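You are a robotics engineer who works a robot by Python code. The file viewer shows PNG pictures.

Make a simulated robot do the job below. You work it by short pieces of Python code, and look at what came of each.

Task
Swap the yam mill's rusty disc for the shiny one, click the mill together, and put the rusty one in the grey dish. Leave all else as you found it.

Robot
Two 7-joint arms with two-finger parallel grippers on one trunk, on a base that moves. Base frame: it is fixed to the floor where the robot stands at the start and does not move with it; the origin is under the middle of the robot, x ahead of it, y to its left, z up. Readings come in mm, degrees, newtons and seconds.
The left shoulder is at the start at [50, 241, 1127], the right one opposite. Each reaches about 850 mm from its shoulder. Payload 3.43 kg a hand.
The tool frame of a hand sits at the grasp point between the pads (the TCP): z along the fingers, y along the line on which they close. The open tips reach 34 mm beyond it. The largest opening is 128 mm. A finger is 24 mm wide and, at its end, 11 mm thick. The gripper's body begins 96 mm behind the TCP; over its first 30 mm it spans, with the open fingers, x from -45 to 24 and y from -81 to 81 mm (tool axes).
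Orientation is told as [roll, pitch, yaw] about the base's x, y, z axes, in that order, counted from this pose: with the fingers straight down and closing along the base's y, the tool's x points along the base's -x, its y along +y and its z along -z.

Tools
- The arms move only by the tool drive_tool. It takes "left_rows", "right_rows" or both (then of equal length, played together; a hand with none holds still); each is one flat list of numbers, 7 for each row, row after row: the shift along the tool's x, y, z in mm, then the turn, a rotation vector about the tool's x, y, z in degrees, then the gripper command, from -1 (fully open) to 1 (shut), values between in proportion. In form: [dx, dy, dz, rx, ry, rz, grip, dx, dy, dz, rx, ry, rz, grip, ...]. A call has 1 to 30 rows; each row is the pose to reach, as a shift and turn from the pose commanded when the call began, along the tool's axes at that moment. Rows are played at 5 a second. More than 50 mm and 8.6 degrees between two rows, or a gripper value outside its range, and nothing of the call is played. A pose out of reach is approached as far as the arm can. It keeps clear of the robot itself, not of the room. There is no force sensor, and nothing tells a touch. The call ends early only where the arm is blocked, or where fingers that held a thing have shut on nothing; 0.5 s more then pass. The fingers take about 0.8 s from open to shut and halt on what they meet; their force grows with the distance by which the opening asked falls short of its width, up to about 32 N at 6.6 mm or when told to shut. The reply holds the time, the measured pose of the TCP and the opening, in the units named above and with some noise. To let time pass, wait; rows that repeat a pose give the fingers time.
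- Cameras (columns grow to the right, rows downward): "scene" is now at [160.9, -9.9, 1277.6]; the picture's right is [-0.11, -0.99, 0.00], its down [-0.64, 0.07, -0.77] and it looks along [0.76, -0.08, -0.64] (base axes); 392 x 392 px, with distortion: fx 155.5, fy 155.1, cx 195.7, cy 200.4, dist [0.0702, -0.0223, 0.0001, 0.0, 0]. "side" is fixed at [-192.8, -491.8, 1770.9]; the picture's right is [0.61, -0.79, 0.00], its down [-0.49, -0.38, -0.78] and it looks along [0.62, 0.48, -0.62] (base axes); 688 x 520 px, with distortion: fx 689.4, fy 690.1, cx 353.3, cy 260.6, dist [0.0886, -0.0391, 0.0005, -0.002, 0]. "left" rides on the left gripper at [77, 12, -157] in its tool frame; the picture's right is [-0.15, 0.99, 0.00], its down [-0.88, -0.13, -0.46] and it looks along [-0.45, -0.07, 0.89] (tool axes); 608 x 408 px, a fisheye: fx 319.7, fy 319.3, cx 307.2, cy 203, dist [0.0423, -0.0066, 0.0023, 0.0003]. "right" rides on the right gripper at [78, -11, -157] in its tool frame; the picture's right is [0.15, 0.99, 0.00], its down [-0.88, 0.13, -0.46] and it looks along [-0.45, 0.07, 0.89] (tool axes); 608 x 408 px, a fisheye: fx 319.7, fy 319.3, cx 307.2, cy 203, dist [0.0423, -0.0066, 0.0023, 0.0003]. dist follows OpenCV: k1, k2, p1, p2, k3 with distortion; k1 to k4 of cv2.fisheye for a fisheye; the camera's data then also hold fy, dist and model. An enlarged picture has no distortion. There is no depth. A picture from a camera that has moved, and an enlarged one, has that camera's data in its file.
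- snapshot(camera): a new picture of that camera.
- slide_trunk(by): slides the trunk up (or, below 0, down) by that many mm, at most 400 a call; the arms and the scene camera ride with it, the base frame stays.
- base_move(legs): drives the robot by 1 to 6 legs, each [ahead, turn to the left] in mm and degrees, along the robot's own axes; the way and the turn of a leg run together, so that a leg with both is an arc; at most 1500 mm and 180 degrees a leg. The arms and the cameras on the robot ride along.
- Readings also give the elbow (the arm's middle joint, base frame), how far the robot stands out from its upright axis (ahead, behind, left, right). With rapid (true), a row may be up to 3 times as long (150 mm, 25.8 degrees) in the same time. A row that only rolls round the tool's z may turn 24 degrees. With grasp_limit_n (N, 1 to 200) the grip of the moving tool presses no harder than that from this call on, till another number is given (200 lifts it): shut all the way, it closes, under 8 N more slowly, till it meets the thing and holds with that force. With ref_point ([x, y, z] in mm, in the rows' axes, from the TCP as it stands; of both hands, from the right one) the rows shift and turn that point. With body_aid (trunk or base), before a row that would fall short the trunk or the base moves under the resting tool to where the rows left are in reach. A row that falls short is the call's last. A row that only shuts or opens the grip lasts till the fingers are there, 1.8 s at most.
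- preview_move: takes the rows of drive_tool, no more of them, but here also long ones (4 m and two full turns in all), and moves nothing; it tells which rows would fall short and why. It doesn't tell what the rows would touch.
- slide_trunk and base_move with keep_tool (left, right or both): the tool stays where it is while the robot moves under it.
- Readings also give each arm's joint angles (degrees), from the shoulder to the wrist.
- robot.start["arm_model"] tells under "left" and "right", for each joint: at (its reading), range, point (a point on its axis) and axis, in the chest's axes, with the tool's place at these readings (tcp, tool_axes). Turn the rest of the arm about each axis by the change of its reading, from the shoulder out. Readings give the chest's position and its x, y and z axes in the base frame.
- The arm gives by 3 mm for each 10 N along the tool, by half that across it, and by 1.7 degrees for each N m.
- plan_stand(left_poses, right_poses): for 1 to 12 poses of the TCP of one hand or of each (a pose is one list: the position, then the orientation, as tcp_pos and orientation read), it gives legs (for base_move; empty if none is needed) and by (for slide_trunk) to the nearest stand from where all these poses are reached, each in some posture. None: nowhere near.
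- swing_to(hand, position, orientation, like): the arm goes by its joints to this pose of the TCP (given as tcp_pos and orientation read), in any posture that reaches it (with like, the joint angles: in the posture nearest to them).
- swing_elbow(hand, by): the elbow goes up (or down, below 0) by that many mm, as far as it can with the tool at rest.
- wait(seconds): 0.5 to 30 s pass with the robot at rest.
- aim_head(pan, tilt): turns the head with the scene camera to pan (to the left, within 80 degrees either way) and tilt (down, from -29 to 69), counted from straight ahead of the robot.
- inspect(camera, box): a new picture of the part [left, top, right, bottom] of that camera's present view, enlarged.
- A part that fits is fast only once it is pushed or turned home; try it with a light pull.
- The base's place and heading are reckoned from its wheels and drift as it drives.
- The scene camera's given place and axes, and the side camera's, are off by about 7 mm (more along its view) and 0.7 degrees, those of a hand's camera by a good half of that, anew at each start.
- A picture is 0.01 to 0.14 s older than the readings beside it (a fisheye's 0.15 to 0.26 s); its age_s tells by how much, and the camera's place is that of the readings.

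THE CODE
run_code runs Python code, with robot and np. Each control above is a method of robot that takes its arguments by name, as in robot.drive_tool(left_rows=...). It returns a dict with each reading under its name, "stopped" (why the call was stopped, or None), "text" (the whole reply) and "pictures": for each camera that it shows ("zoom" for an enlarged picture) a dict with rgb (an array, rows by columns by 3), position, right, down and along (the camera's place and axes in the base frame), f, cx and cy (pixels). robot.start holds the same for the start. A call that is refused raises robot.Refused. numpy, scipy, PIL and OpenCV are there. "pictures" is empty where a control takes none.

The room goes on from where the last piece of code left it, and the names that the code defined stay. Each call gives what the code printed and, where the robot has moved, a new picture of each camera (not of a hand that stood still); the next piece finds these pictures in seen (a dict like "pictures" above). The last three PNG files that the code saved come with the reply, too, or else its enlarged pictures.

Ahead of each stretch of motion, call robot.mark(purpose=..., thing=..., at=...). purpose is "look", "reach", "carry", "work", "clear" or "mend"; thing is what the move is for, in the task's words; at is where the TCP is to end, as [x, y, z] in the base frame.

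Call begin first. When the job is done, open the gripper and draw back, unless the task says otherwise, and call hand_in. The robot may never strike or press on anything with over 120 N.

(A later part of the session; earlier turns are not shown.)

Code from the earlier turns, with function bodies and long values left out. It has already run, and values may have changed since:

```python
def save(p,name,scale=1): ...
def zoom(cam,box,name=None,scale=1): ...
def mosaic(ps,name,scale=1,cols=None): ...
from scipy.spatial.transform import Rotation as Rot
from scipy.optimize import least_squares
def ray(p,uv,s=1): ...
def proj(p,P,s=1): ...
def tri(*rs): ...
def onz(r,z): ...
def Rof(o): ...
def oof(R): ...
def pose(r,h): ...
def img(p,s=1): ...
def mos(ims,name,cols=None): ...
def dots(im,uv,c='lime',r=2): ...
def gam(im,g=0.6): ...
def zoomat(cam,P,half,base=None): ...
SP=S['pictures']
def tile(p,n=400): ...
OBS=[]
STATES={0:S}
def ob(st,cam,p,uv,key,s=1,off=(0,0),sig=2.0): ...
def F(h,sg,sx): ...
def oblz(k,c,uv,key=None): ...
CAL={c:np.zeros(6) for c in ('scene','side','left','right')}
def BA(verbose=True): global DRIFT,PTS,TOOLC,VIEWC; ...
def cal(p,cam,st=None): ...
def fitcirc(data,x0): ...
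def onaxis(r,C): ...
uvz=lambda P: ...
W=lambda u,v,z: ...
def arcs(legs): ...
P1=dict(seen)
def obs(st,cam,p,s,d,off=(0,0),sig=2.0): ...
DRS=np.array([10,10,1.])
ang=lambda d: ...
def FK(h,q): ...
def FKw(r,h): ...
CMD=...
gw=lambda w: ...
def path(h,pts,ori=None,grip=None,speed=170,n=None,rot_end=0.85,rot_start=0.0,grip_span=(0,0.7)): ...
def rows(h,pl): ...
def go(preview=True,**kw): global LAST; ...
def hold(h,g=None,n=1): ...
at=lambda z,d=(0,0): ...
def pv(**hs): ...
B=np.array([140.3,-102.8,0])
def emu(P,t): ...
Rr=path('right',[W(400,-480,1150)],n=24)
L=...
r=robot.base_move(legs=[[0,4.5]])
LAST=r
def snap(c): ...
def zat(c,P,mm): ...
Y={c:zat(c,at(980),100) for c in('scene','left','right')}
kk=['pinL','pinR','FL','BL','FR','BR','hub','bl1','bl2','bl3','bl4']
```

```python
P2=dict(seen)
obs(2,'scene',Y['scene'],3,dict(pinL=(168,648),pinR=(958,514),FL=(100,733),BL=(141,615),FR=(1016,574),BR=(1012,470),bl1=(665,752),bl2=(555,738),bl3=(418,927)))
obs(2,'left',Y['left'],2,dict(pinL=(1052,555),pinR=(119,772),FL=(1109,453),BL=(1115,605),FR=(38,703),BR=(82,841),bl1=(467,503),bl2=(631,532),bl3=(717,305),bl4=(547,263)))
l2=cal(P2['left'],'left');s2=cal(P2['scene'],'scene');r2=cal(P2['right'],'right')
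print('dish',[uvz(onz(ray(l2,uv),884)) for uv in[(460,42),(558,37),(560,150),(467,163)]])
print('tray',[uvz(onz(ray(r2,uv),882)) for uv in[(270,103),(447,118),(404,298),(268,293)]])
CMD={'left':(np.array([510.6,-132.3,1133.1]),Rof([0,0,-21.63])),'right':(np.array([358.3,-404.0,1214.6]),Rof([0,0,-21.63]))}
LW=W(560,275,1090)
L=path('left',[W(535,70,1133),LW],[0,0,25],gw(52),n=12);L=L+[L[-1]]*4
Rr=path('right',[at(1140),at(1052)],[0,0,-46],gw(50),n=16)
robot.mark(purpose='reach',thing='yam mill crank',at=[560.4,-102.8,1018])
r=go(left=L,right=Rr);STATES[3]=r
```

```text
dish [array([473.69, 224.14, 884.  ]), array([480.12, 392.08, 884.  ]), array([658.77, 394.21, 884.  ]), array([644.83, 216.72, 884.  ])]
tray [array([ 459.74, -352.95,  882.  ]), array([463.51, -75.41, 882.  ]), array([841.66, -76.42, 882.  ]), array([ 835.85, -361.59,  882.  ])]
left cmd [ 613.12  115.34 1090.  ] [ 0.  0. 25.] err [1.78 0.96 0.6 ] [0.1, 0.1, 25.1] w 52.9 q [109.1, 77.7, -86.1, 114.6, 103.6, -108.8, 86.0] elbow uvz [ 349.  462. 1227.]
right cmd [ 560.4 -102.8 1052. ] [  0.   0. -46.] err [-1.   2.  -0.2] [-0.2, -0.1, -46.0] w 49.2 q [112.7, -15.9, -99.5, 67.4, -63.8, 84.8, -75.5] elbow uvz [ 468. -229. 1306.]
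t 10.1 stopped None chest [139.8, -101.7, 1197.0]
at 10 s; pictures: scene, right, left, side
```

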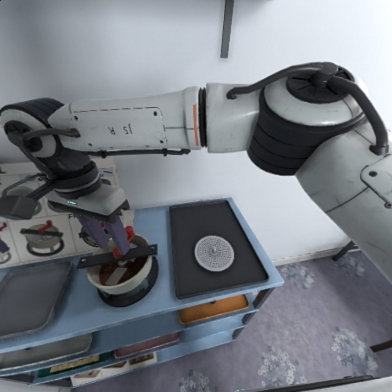

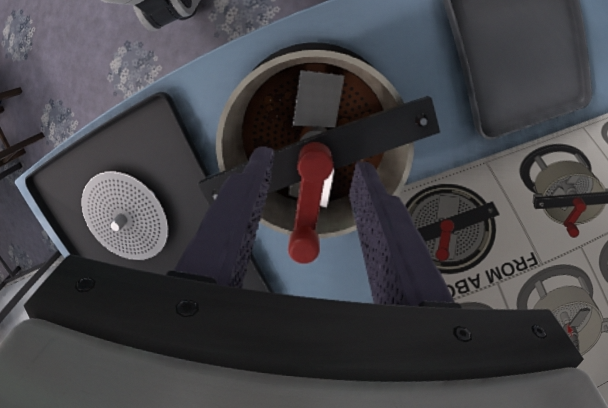

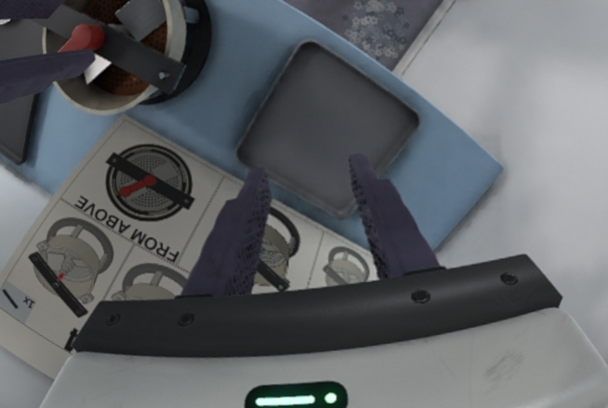

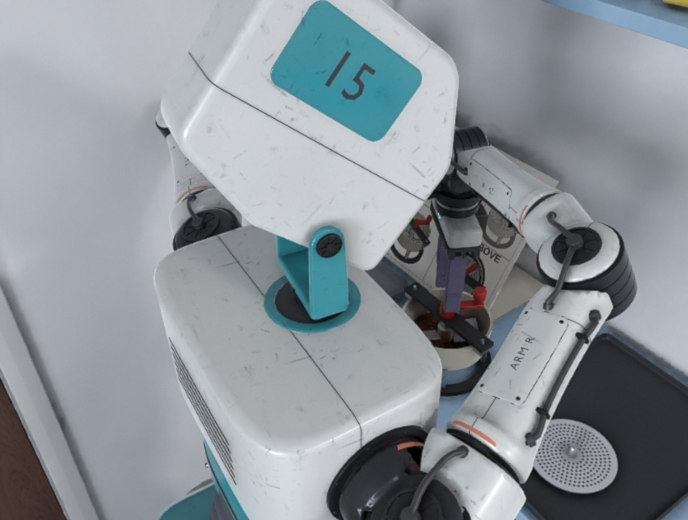

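```python
P3=dict(seen)
def tips(h,r=None):
    r=r or LAST;t,R=pose(r,h);w=r[h+'_width']/2+.7
    return np.array([[x,sg*w,34] for sg in(1,-1) for x in(11.7,-11.7)])@R.T+t
Y3={'scene':zat('scene',at(1000),60),'right':zat('right',at(990),100),'left':zat('left',at(995),70),'side':zat('side',at(1000),70)}
def show(p,c,s,pts=None,g=.75):
    im=gam(img(p,s),g)
    return dots(im,proj(cal(p,c),pts,s)) if pts is not None else im
pp=np.r_[[PTS[k] for k in kk],tips('right')]
show(Y3['right'],'right',2,pp).save('a.png')
mos([show(Y3['scene'],'scene',2,pp),show(Y3['side'],'side',1.5,pp)],'b.png',1)
show(Y3['left'],'left',1.5,pp).save('c.png')
print(LAST['stands out'])
```

```text
[439.0, 280.0, 602.0, 304.0]
at 10 s; pictures: a.png, b.png, c.png
```

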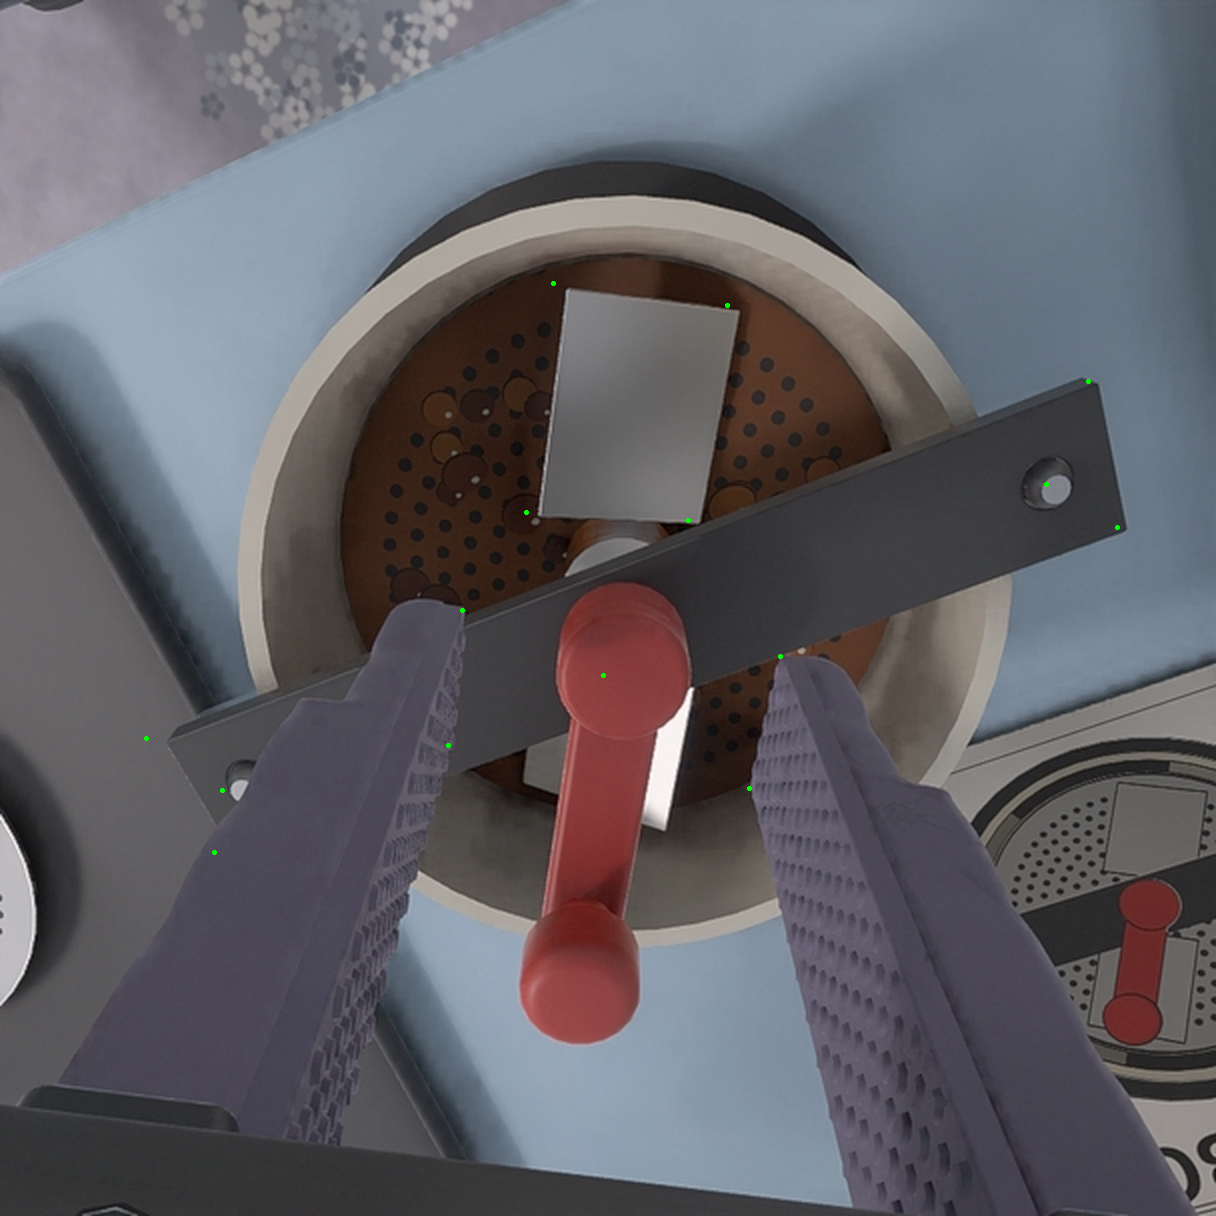

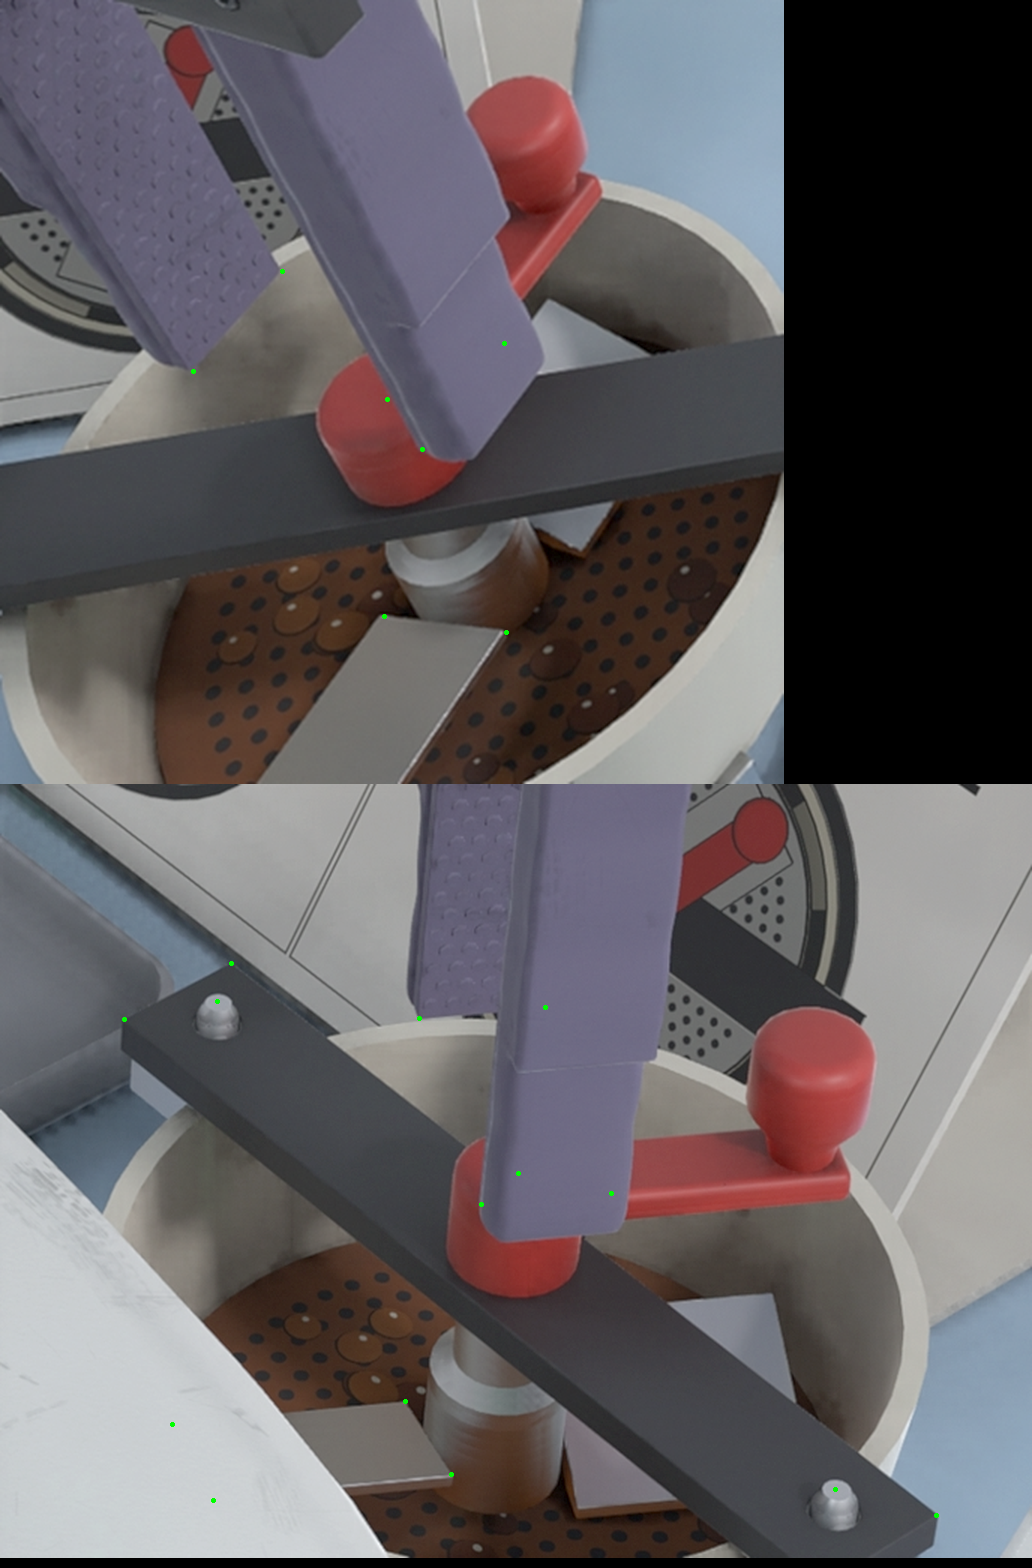

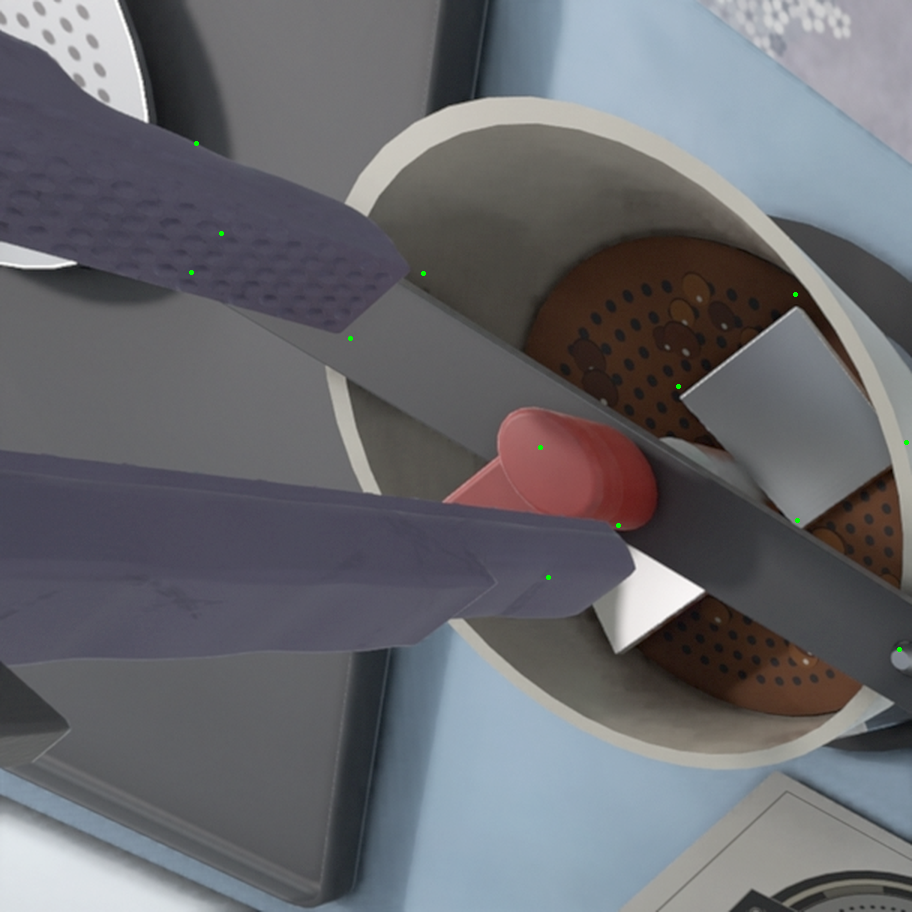

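```python
obs(3,'right',Y3['right'],2,dict(pinL=(1056,489),FL=(1098,384),BL=(1127,529),FR=(167,742),hub=(623,676),bl1=(538,515),bl2=(699,524),bl3=(740,311),bl4=(567,289)))
ob(3,'right',Y3['right'],(464,610),F('right',-1,1),2);ob(3,'right',Y3['right'],(782,657),F('right',1,1),2)
ob(3,'scene',Y3['scene'],(191,369),F('right',1,1),2);ob(3,'scene',Y3['scene'],(281,270),F('right',1,-1),2)
obs(3,'scene',Y3['scene'],2,dict(bl1=(506,630),bl2=(384,615)))
ob(3,'side',Y3['side'],(420,1019),F('right',1,1),1.5,(0,784))
obs(3,'left',Y3['left'],1.5,dict(bl1=(680,398),bl2=(801,529),bl4=(797,308),pinL=(900,659),hub=(548,464)))
ob(3,'left',Y3['left'],(411,269),F('right',-1,1),1.5);ob(3,'left',Y3['left'],(340,334),F('right',-1,-1),1.5)
def nominal(h):
    ts=[];Rs=[]
    for st,PP in((0,SP),(1,P1),(2,P2),(3,P3)):
        t,R=pose(STATES[st],h);p=PP[h];ts.append(R.T@(p['position']-t));Rs.append(R.T@np.array([p['right'],p['down'],p['along']]).T)
    print(h,np.array(ts));return np.mean(ts,0),Rot.from_matrix(np.array(Rs)).mean().as_matrix()
NOM={h:nominal(h) for h in('left','right')}
rv=lambda v:Rot.from_rotvec(np.radians(v)).as_matrix()
def BA2(verbose=True):
    global PTS,DRIFT,VIEWC,TOOLP,MOUNT,FF
    keys=sorted({o['key'] for o in OBS if isinstance(o['key'],str)})
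    P0={k:tri(*[(o['pos'],o['A'].T@o['dc']) for o in OBS if o['key']==k])[0] for k in keys}
    views=sorted({(o['st'],o['cam']) for o in OBS if o['cam']=='scene'})
    tools=sorted({(o['st'],o['key'][1]) for o in OBS if not isinstance(o['key'],str)}|{(o['st'],o['cam']) for o in OBS if o['cam'] in NOM})
    cams=list(CAL);idx={};n=0
    for k,m in[(('c',c),6) for c in cams]+[(('v',v),6) for v in views]+[(('t',t),7) for t in tools]+[(('p',k),3) for k in keys]+[('f',3),('drift',3)]: idx[k]=slice(n,n+m);n+=m
    def parts(x):
        TT={}
        for t in tools:
            tp,R=pose(STATES[t[0]],t[1]);e=x[idx['t',t]];TT[t]=(tp+e[:3],rv(e[3:6])@R,STATES[t[0]][t[1]+'_width']+e[6])
        MT={h:(NOM[h][0]+NOM[h][1]@x[idx['c',h]][:3],NOM[h][1]@rv(x[idx['c',h]][3:])) for h in NOM}
        return TT,MT
    def res(x,det=False):
        out=[];dd=[];f=x[idx['f']];dr=x[idx['drift']];Rd=rv([0,0,dr[2]]);td=np.array([dr[0],dr[1],0])
        RC={c:rv(x[idx['c',c]][3:]) for c in cams};RV={v:rv(x[idx['v',v]][3:]) for v in views};TT,MT=parts(x)
        for o in OBS:
            cam=o['cam']
            if cam in NOM:
                tp,R,_=TT[o['st'],cam];pos=tp+R@MT[cam][0];Rw=R@MT[cam][1]
            else:
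                Rw=o['A'].T@RC[cam];pos=o['pos']+o['A'].T@x[idx['c',cam]][:3]
                if cam=='scene': v=(o['st'],cam);Rw=RV[v]@Rw;pos=pos+x[idx['v',v]][:3]
            if cam=='side' or o['st']==0: Rw=Rd@Rw;pos=Rd@pos+td
            k=o['key']
            if isinstance(k,str): P=P0[k]+x[idx['p',k]]
            else:
                tp,R,w=TT[o['st'],k[1]];P=tp+R@np.array([k[3]*(12+f[0]),k[2]*(w/2+f[1]),34+f[2]])
                if o['st']==0: P=Rd@P+td
            d=Rw.T@(P-pos);L=np.linalg.norm(d);e=d/L-o['dc'];out.append(e/o['sig'])
            if det: dd.append((o['st'],cam,k,round(float(np.linalg.norm(e)*L),2),round(float(np.linalg.norm(e)/o['sig']),1)))
        for c in cams: out.append(x[idx['c',c]]/(np.array([5,5,10,.5,.5,.5]) if c in('scene','side') else np.array([3,3,7,.3,.3,.3])))
        for v in views: out.append(x[idx['v',v]]/np.array([.5,.5,.5,.05,.05,.05]))
        for t in tools: out.append(x[idx['t',t]]/np.array([1,1,1,.12,.12,.12,.4]))
        out+=[f/np.array([.7,.7,.7]),dr/DRS]
        return dd if det else np.concatenate(out)
    sol=least_squares(res,np.zeros(n),loss='soft_l1',f_scale=2.0,max_nfev=40);x=sol.x
    for c in('scene','side'): CAL[c]=x[idx['c',c]].copy()
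    PTS={k:P0[k]+x[idx['p',k]] for k in keys};DRIFT=x[idx['drift']].copy();VIEWC={v:x[idx['v',v]].copy() for v in views};TOOLP,MOUNT=parts(x);FF=x[idx['f']]
    print('cost',sol.cost,len(sol.fun)-n,{c:x[idx['c',c]] for c in cams},FF,DRIFT)
    print({t:x[idx['t',t]] for t in tools});print(VIEWC)
    print([d for d in res(x,True) if d[-1]>2])
BA2()
for k in kk+['knob','pin']: print(k,PTS[k])
print('mid pins',(PTS['pinL']+PTS['pinR'])/2,'mid bar',np.mean([PTS[k] for k in('FL','FR','BL','BR')],0))
for h in NOM: print(h,TOOLP[3,h][0],oof(TOOLP[3,h][1]),MOUNT[h][0])
```

```text
left [[  75.43   12.5  -154.73]
 [  76.57   10.77 -157.42]
 [  77.47   12.57 -155.7 ]
 [  78.95   10.29 -156.44]]
right [[  77.32  -11.62 -157.66]
 [  76.35  -11.85 -159.22]
 [  79.19   -9.39 -157.18]
 [  76.9   -11.94 -156.79]]
cost 76.30036487139887 459 {'scene': array([  4.12,   1.89, -14.32,  -0.2 ,   0.37,  -0.53]), 'side': array([ 0.82,  2.59, -4.03, -0.07, -0.12,  0.46]), 'left': array([-2.31, -0.31, -3.01,  0.18,  0.15,  0.03]), 'right': array([-1.52,  0.18, 11.4 , -0.14, -0.57, -0.39])} [-0.32  0.93 -0.07] [-4.04  2.77 -0.36]
{(0, 'left'): array([-0.09,  0.18, -0.06, -0.08,  0.13, -0.04, -0.11]), (0, 'right'): array([ 0.03, -0.23,  0.17, -0.02,  0.04, -0.03,  0.02]), (1, 'left'): array([ 1.62,  0.41, -0.32,  0.02, -0.17,  0.05,  0.  ]), (1, 'right'): array([ 0.41, -0.8 , -0.21,  0.01, -0.14, -0.05,  0.21]), (2, 'left'): array([ 0.14,  1.56, -0.73,  0.02, -0.01,  0.08, -0.  ]), (3, 'left'): array([-1.11, -0.58,  0.44, -0.05,  0.02, -0.05, -0.  ]), (3, 'right'): array([-0.45, -0.17,  0.75,  0.01,  0.01, -0.07,  0.02])}
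{(0, 'scene'): array([ 0.02,  0.04,  0.12,  0.02, -0.  ,  0.01]), (1, 'scene'): array([-0.04, -0.07,  0.21, -0.04,  0.  ,  0.  ]), (2, 'scene'): array([-0.04,  0.13, -0.18,  0.01,  0.01, -0.01]), (3, 'scene'): array([-0.01, -0.1 , -0.14,  0.  ,  0.01, -0.01])}
[(1, 'scene', 'legR0', 0.84, 2.2), (1, 'scene', ('F', 'left', 1, -1), 0.94, 2.2), (1, 'right', 'pinR', 1.2, 2.5), (1, 'right', 'bl2', 1.45, 2.9), (1, 'right', 'legR0', 1.72, 3.4), (1, 'left', ('F', 'left', -1, -1), 0.64, 2.5)]
pinL [584.95 -23.01 984.84]
pinR [ 540.03 -180.83  984.63]
FL [575.6   -7.94 978.92]
BL [601.73 -15.38 979.06]
FR [ 523.8  -188.24  978.23]
BR [ 550.27 -195.86  978.77]
hub [ 562.23 -101.84  999.7 ]
bl1 [ 539.51 -106.29  943.92]
bl2 [565.43 -81.43 927.81]
bl3 [534.19 -49.06 927.39]
bl4 [508.36 -74.28 943.21]
knob [ 597.56 -139.43 1026.81]
pin [ 501.39 -363.49  904.08]
mid pins [ 562.49 -101.92  984.73] mid bar [ 562.85 -101.85  978.74]
left [ 613.79  115.72 1091.04] [ 0.06  0.14 25.05] [  79.07    9.49 -158.61]
right [ 558.95 -100.97 1052.55] [ -0.21  -0.09 -46.07] [  71.93  -11.92 -147.65]
at 10 s; pictures: none, as the robot has not moved
```

```python
for h in NOM: CMD[h]=(TOOLP[3,h][0].copy(),CMD[h][1])
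MC=np.array([562.5,-101.9])
_cal=cal
def hcal(p,h,tp=None):
    t,R=tp or CMD[h];q=dict(p);q['position']=t+R@MOUNT[h][0];q['right'],q['down'],q['along']=(R@MOUNT[h][1]).T;return q
def cal(p,cam,st=None): return hcal(p,cam) if cam in NOM else _cal(p,cam,st)
ZC=1016.2
pl=path('right',[at(1035),at(ZC)],grip=gw(40),n=4)
pl+=[(pl[-1][0],pl[-1][1],1.0)]
r=go(right=pl);STATES[4]=r
G1={'scene':zat('scene',at(980),100),'right':zat('right',at(990),100),'left':zat('left',at(985),60),'side':zat('side',at(985),70)}
pp=np.array([PTS[k] for k in kk])
mos([show(G1['scene'],'scene',1.8,pp),show(G1['right'],'right',1.15,pp),show(G1['left'],'left',1.15,pp),show(G1['side'],'side',1,pp)],'a.png',2)
```

```text
right cmd [ 562.5 -101.9 1016.2] [  0.   0. -46.] err [ 2.2 -0.8 -0.6] [-0.2, -0.1, -46.0] w 23.1 q [109.1, -16.3, -102.2, 68.0, -66.1, 81.6, -75.2] elbow uvz [ 476. -230. 1291.]
t 11.9 stopped None chest [139.8, -101.7, 1197.0]
at 12 s; pictures: scene, right, side, a.png
```

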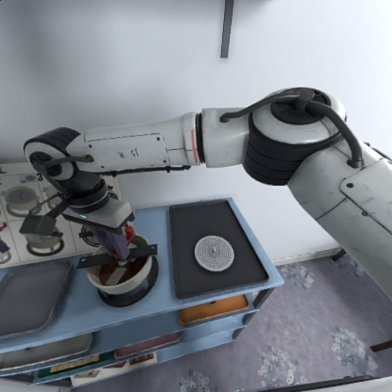

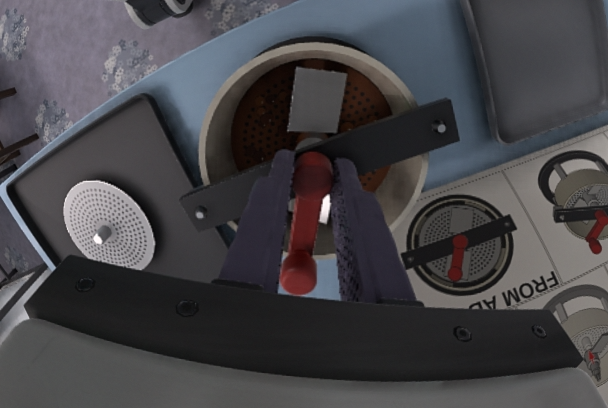

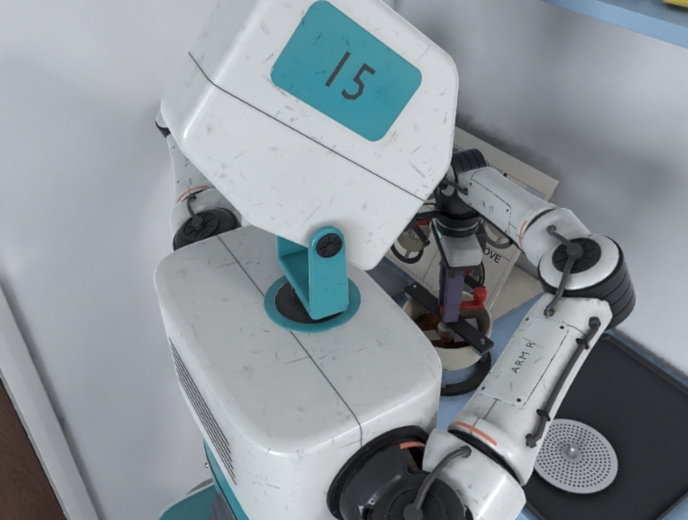

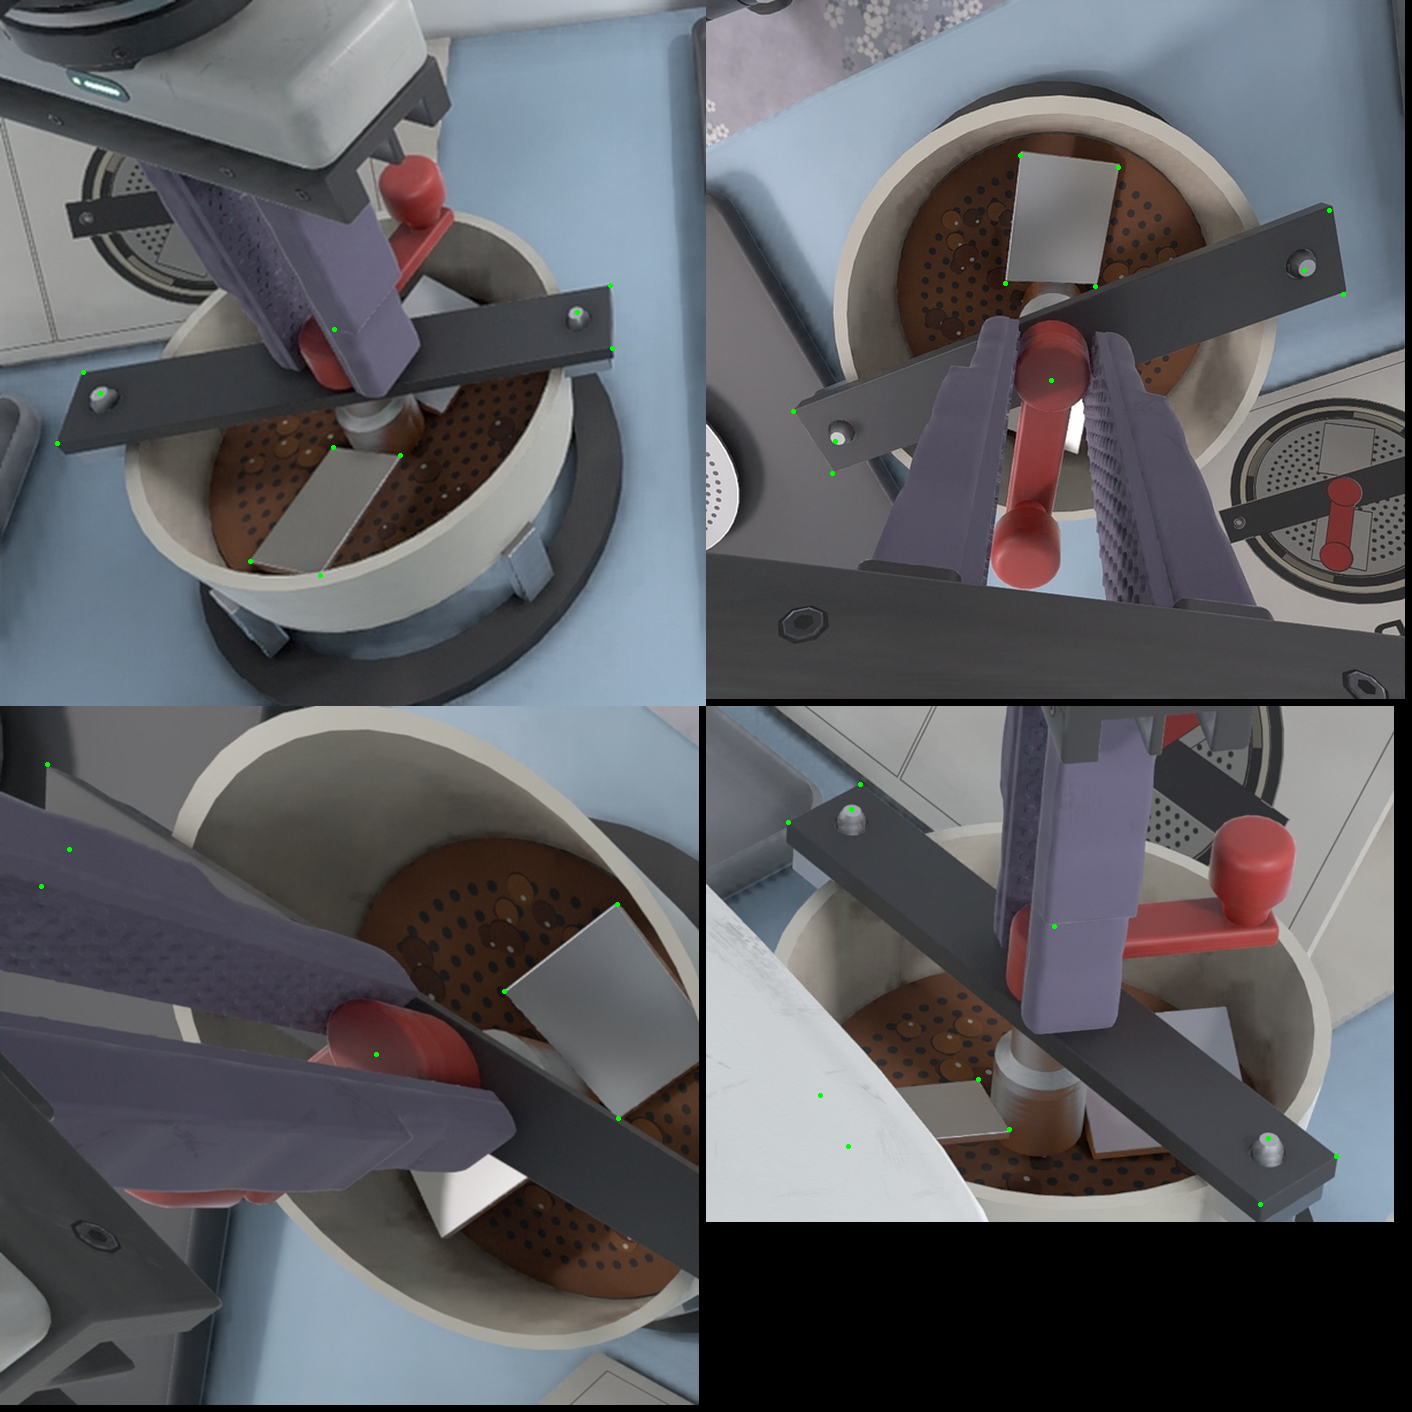

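```python
CRANK_POSE=(CMD['right'][0].copy(),CMD['right'][1].copy())
CRK0=zoom('right',[230,130,400,300])
robot.mark(purpose='work',thing='yam mill crank',at=list(at(ZC+30)))
r=go(right=path('right',[at(ZC+11)],n=6))
G2={'scene':zat('scene',at(980),100),'right':zat('right',at(990),100),'left':zat('left',at(985),60),'side':zat('side',at(985),70)}
def quad(G,pp=None,name='a.png'):
    mos([show(p,c,700/p['rgb'].shape[1],pp) for c,p in G.items()],name,2)
quad(G2,pp)
```

```text
right cmd [ 562.5 -101.9 1027.2] [  0.   0. -46.] err [ 0.6 -0.4 -1.5] [-0.1, -0.1, -46.0] w 23.1 q [110.1, -16.1, -101.3, 67.8, -65.6, 82.6, -75.3] elbow uvz [ 472. -230. 1295.]
t 13.3 stopped None chest [139.8, -101.8, 1197.0]
at 13 s; pictures: scene, right, side, a.png
```

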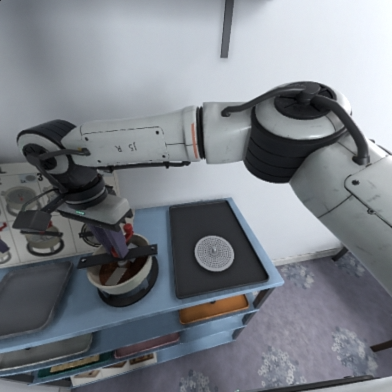

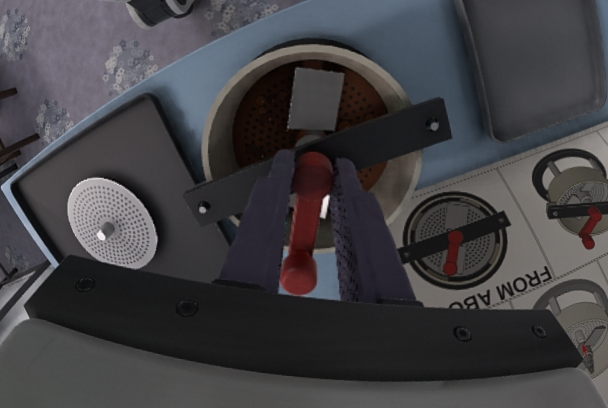

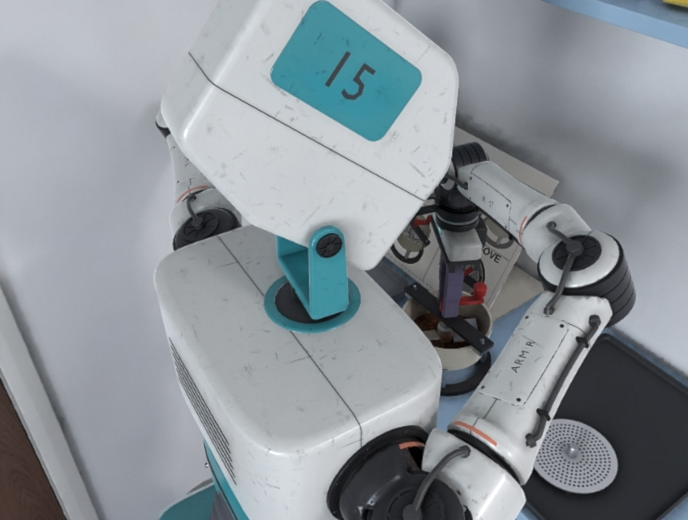

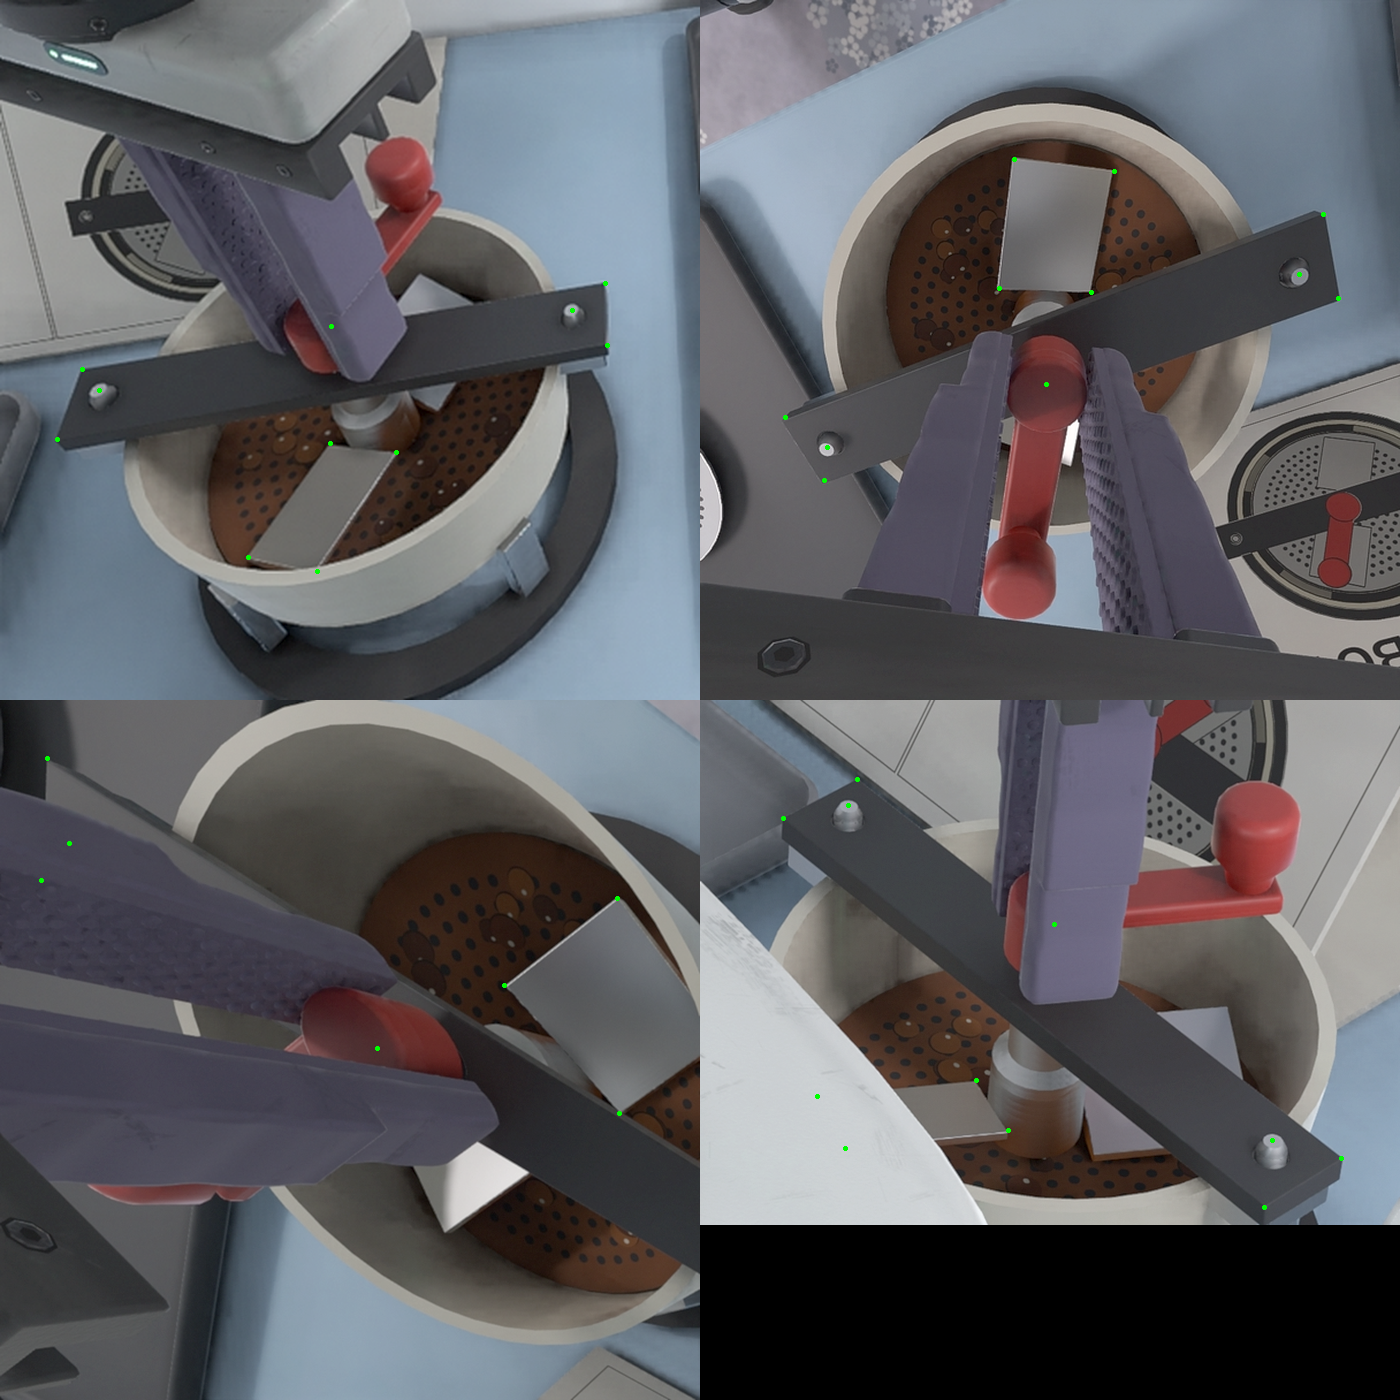

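```python
PARK=W(410,-430,1170)
Rr=path('right',[at(1060),at(1110),PARK],[0,0,-22],n=20,rot_start=.3,rot_end=1);Rr=Rr+[Rr[-1]]*2
L=hold('left',n=9)+path('left',[at(1095),at(1046)],[0,0,74.1],gw(46),n=13)
robot.mark(purpose='carry',thing='yam mill crank',at=list(PARK))
r=go(left=L,right=Rr);STATES[5]=r
Y5={'left':zat('left',at(985),100),'scene':zat('scene',at(995),50),'side':zat('side',at(995),50),'right':zat('right',at(995),60)}
def tipsC(h):
    t,R=CMD[h];w=LAST[h+'_width']/2+FF[1]
    return np.array([[x,sg*w,34] for sg in(1,-1) for x in(11.7,-11.7)])@R.T+t
k2=[k for k in kk if k!='hub'];pp=np.array([PTS[k] for k in k2])
show(Y5['left'],'left',2,np.r_[pp,tipsC('left')]).save('a.png')
quad({c:Y5[c] for c in('scene','right','side')},np.r_[pp,tipsC('left')],'b.png')
```

```text
left cmd [ 562.5 -101.9 1046. ] [ 0.   0.  74.1] err [ 0.  -0.7 -1.7] [0.0, 0.2, 74.2] w 47.8 q [106.2, 42.2, -92.8, 114.6, 104.2, -92.2, 168.2] elbow uvz [ 490.  344. 1266.]
right cmd [ 280.18 -523.93 1170.  ] [  0.   0. -22.] err [ 1.52  0.83 -1.7 ] [-0.2, 0.1, -22.1] w 23.1 q [144.8, 76.5, -105.1, 122.0, -57.6, 115.1, -128.4] elbow uvz [ 208. -606. 1268.]
t 18.2 stopped None chest [139.8, -101.7, 1196.7]
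at 18 s; pictures: scene, right, left, side, a.png, b.png
```

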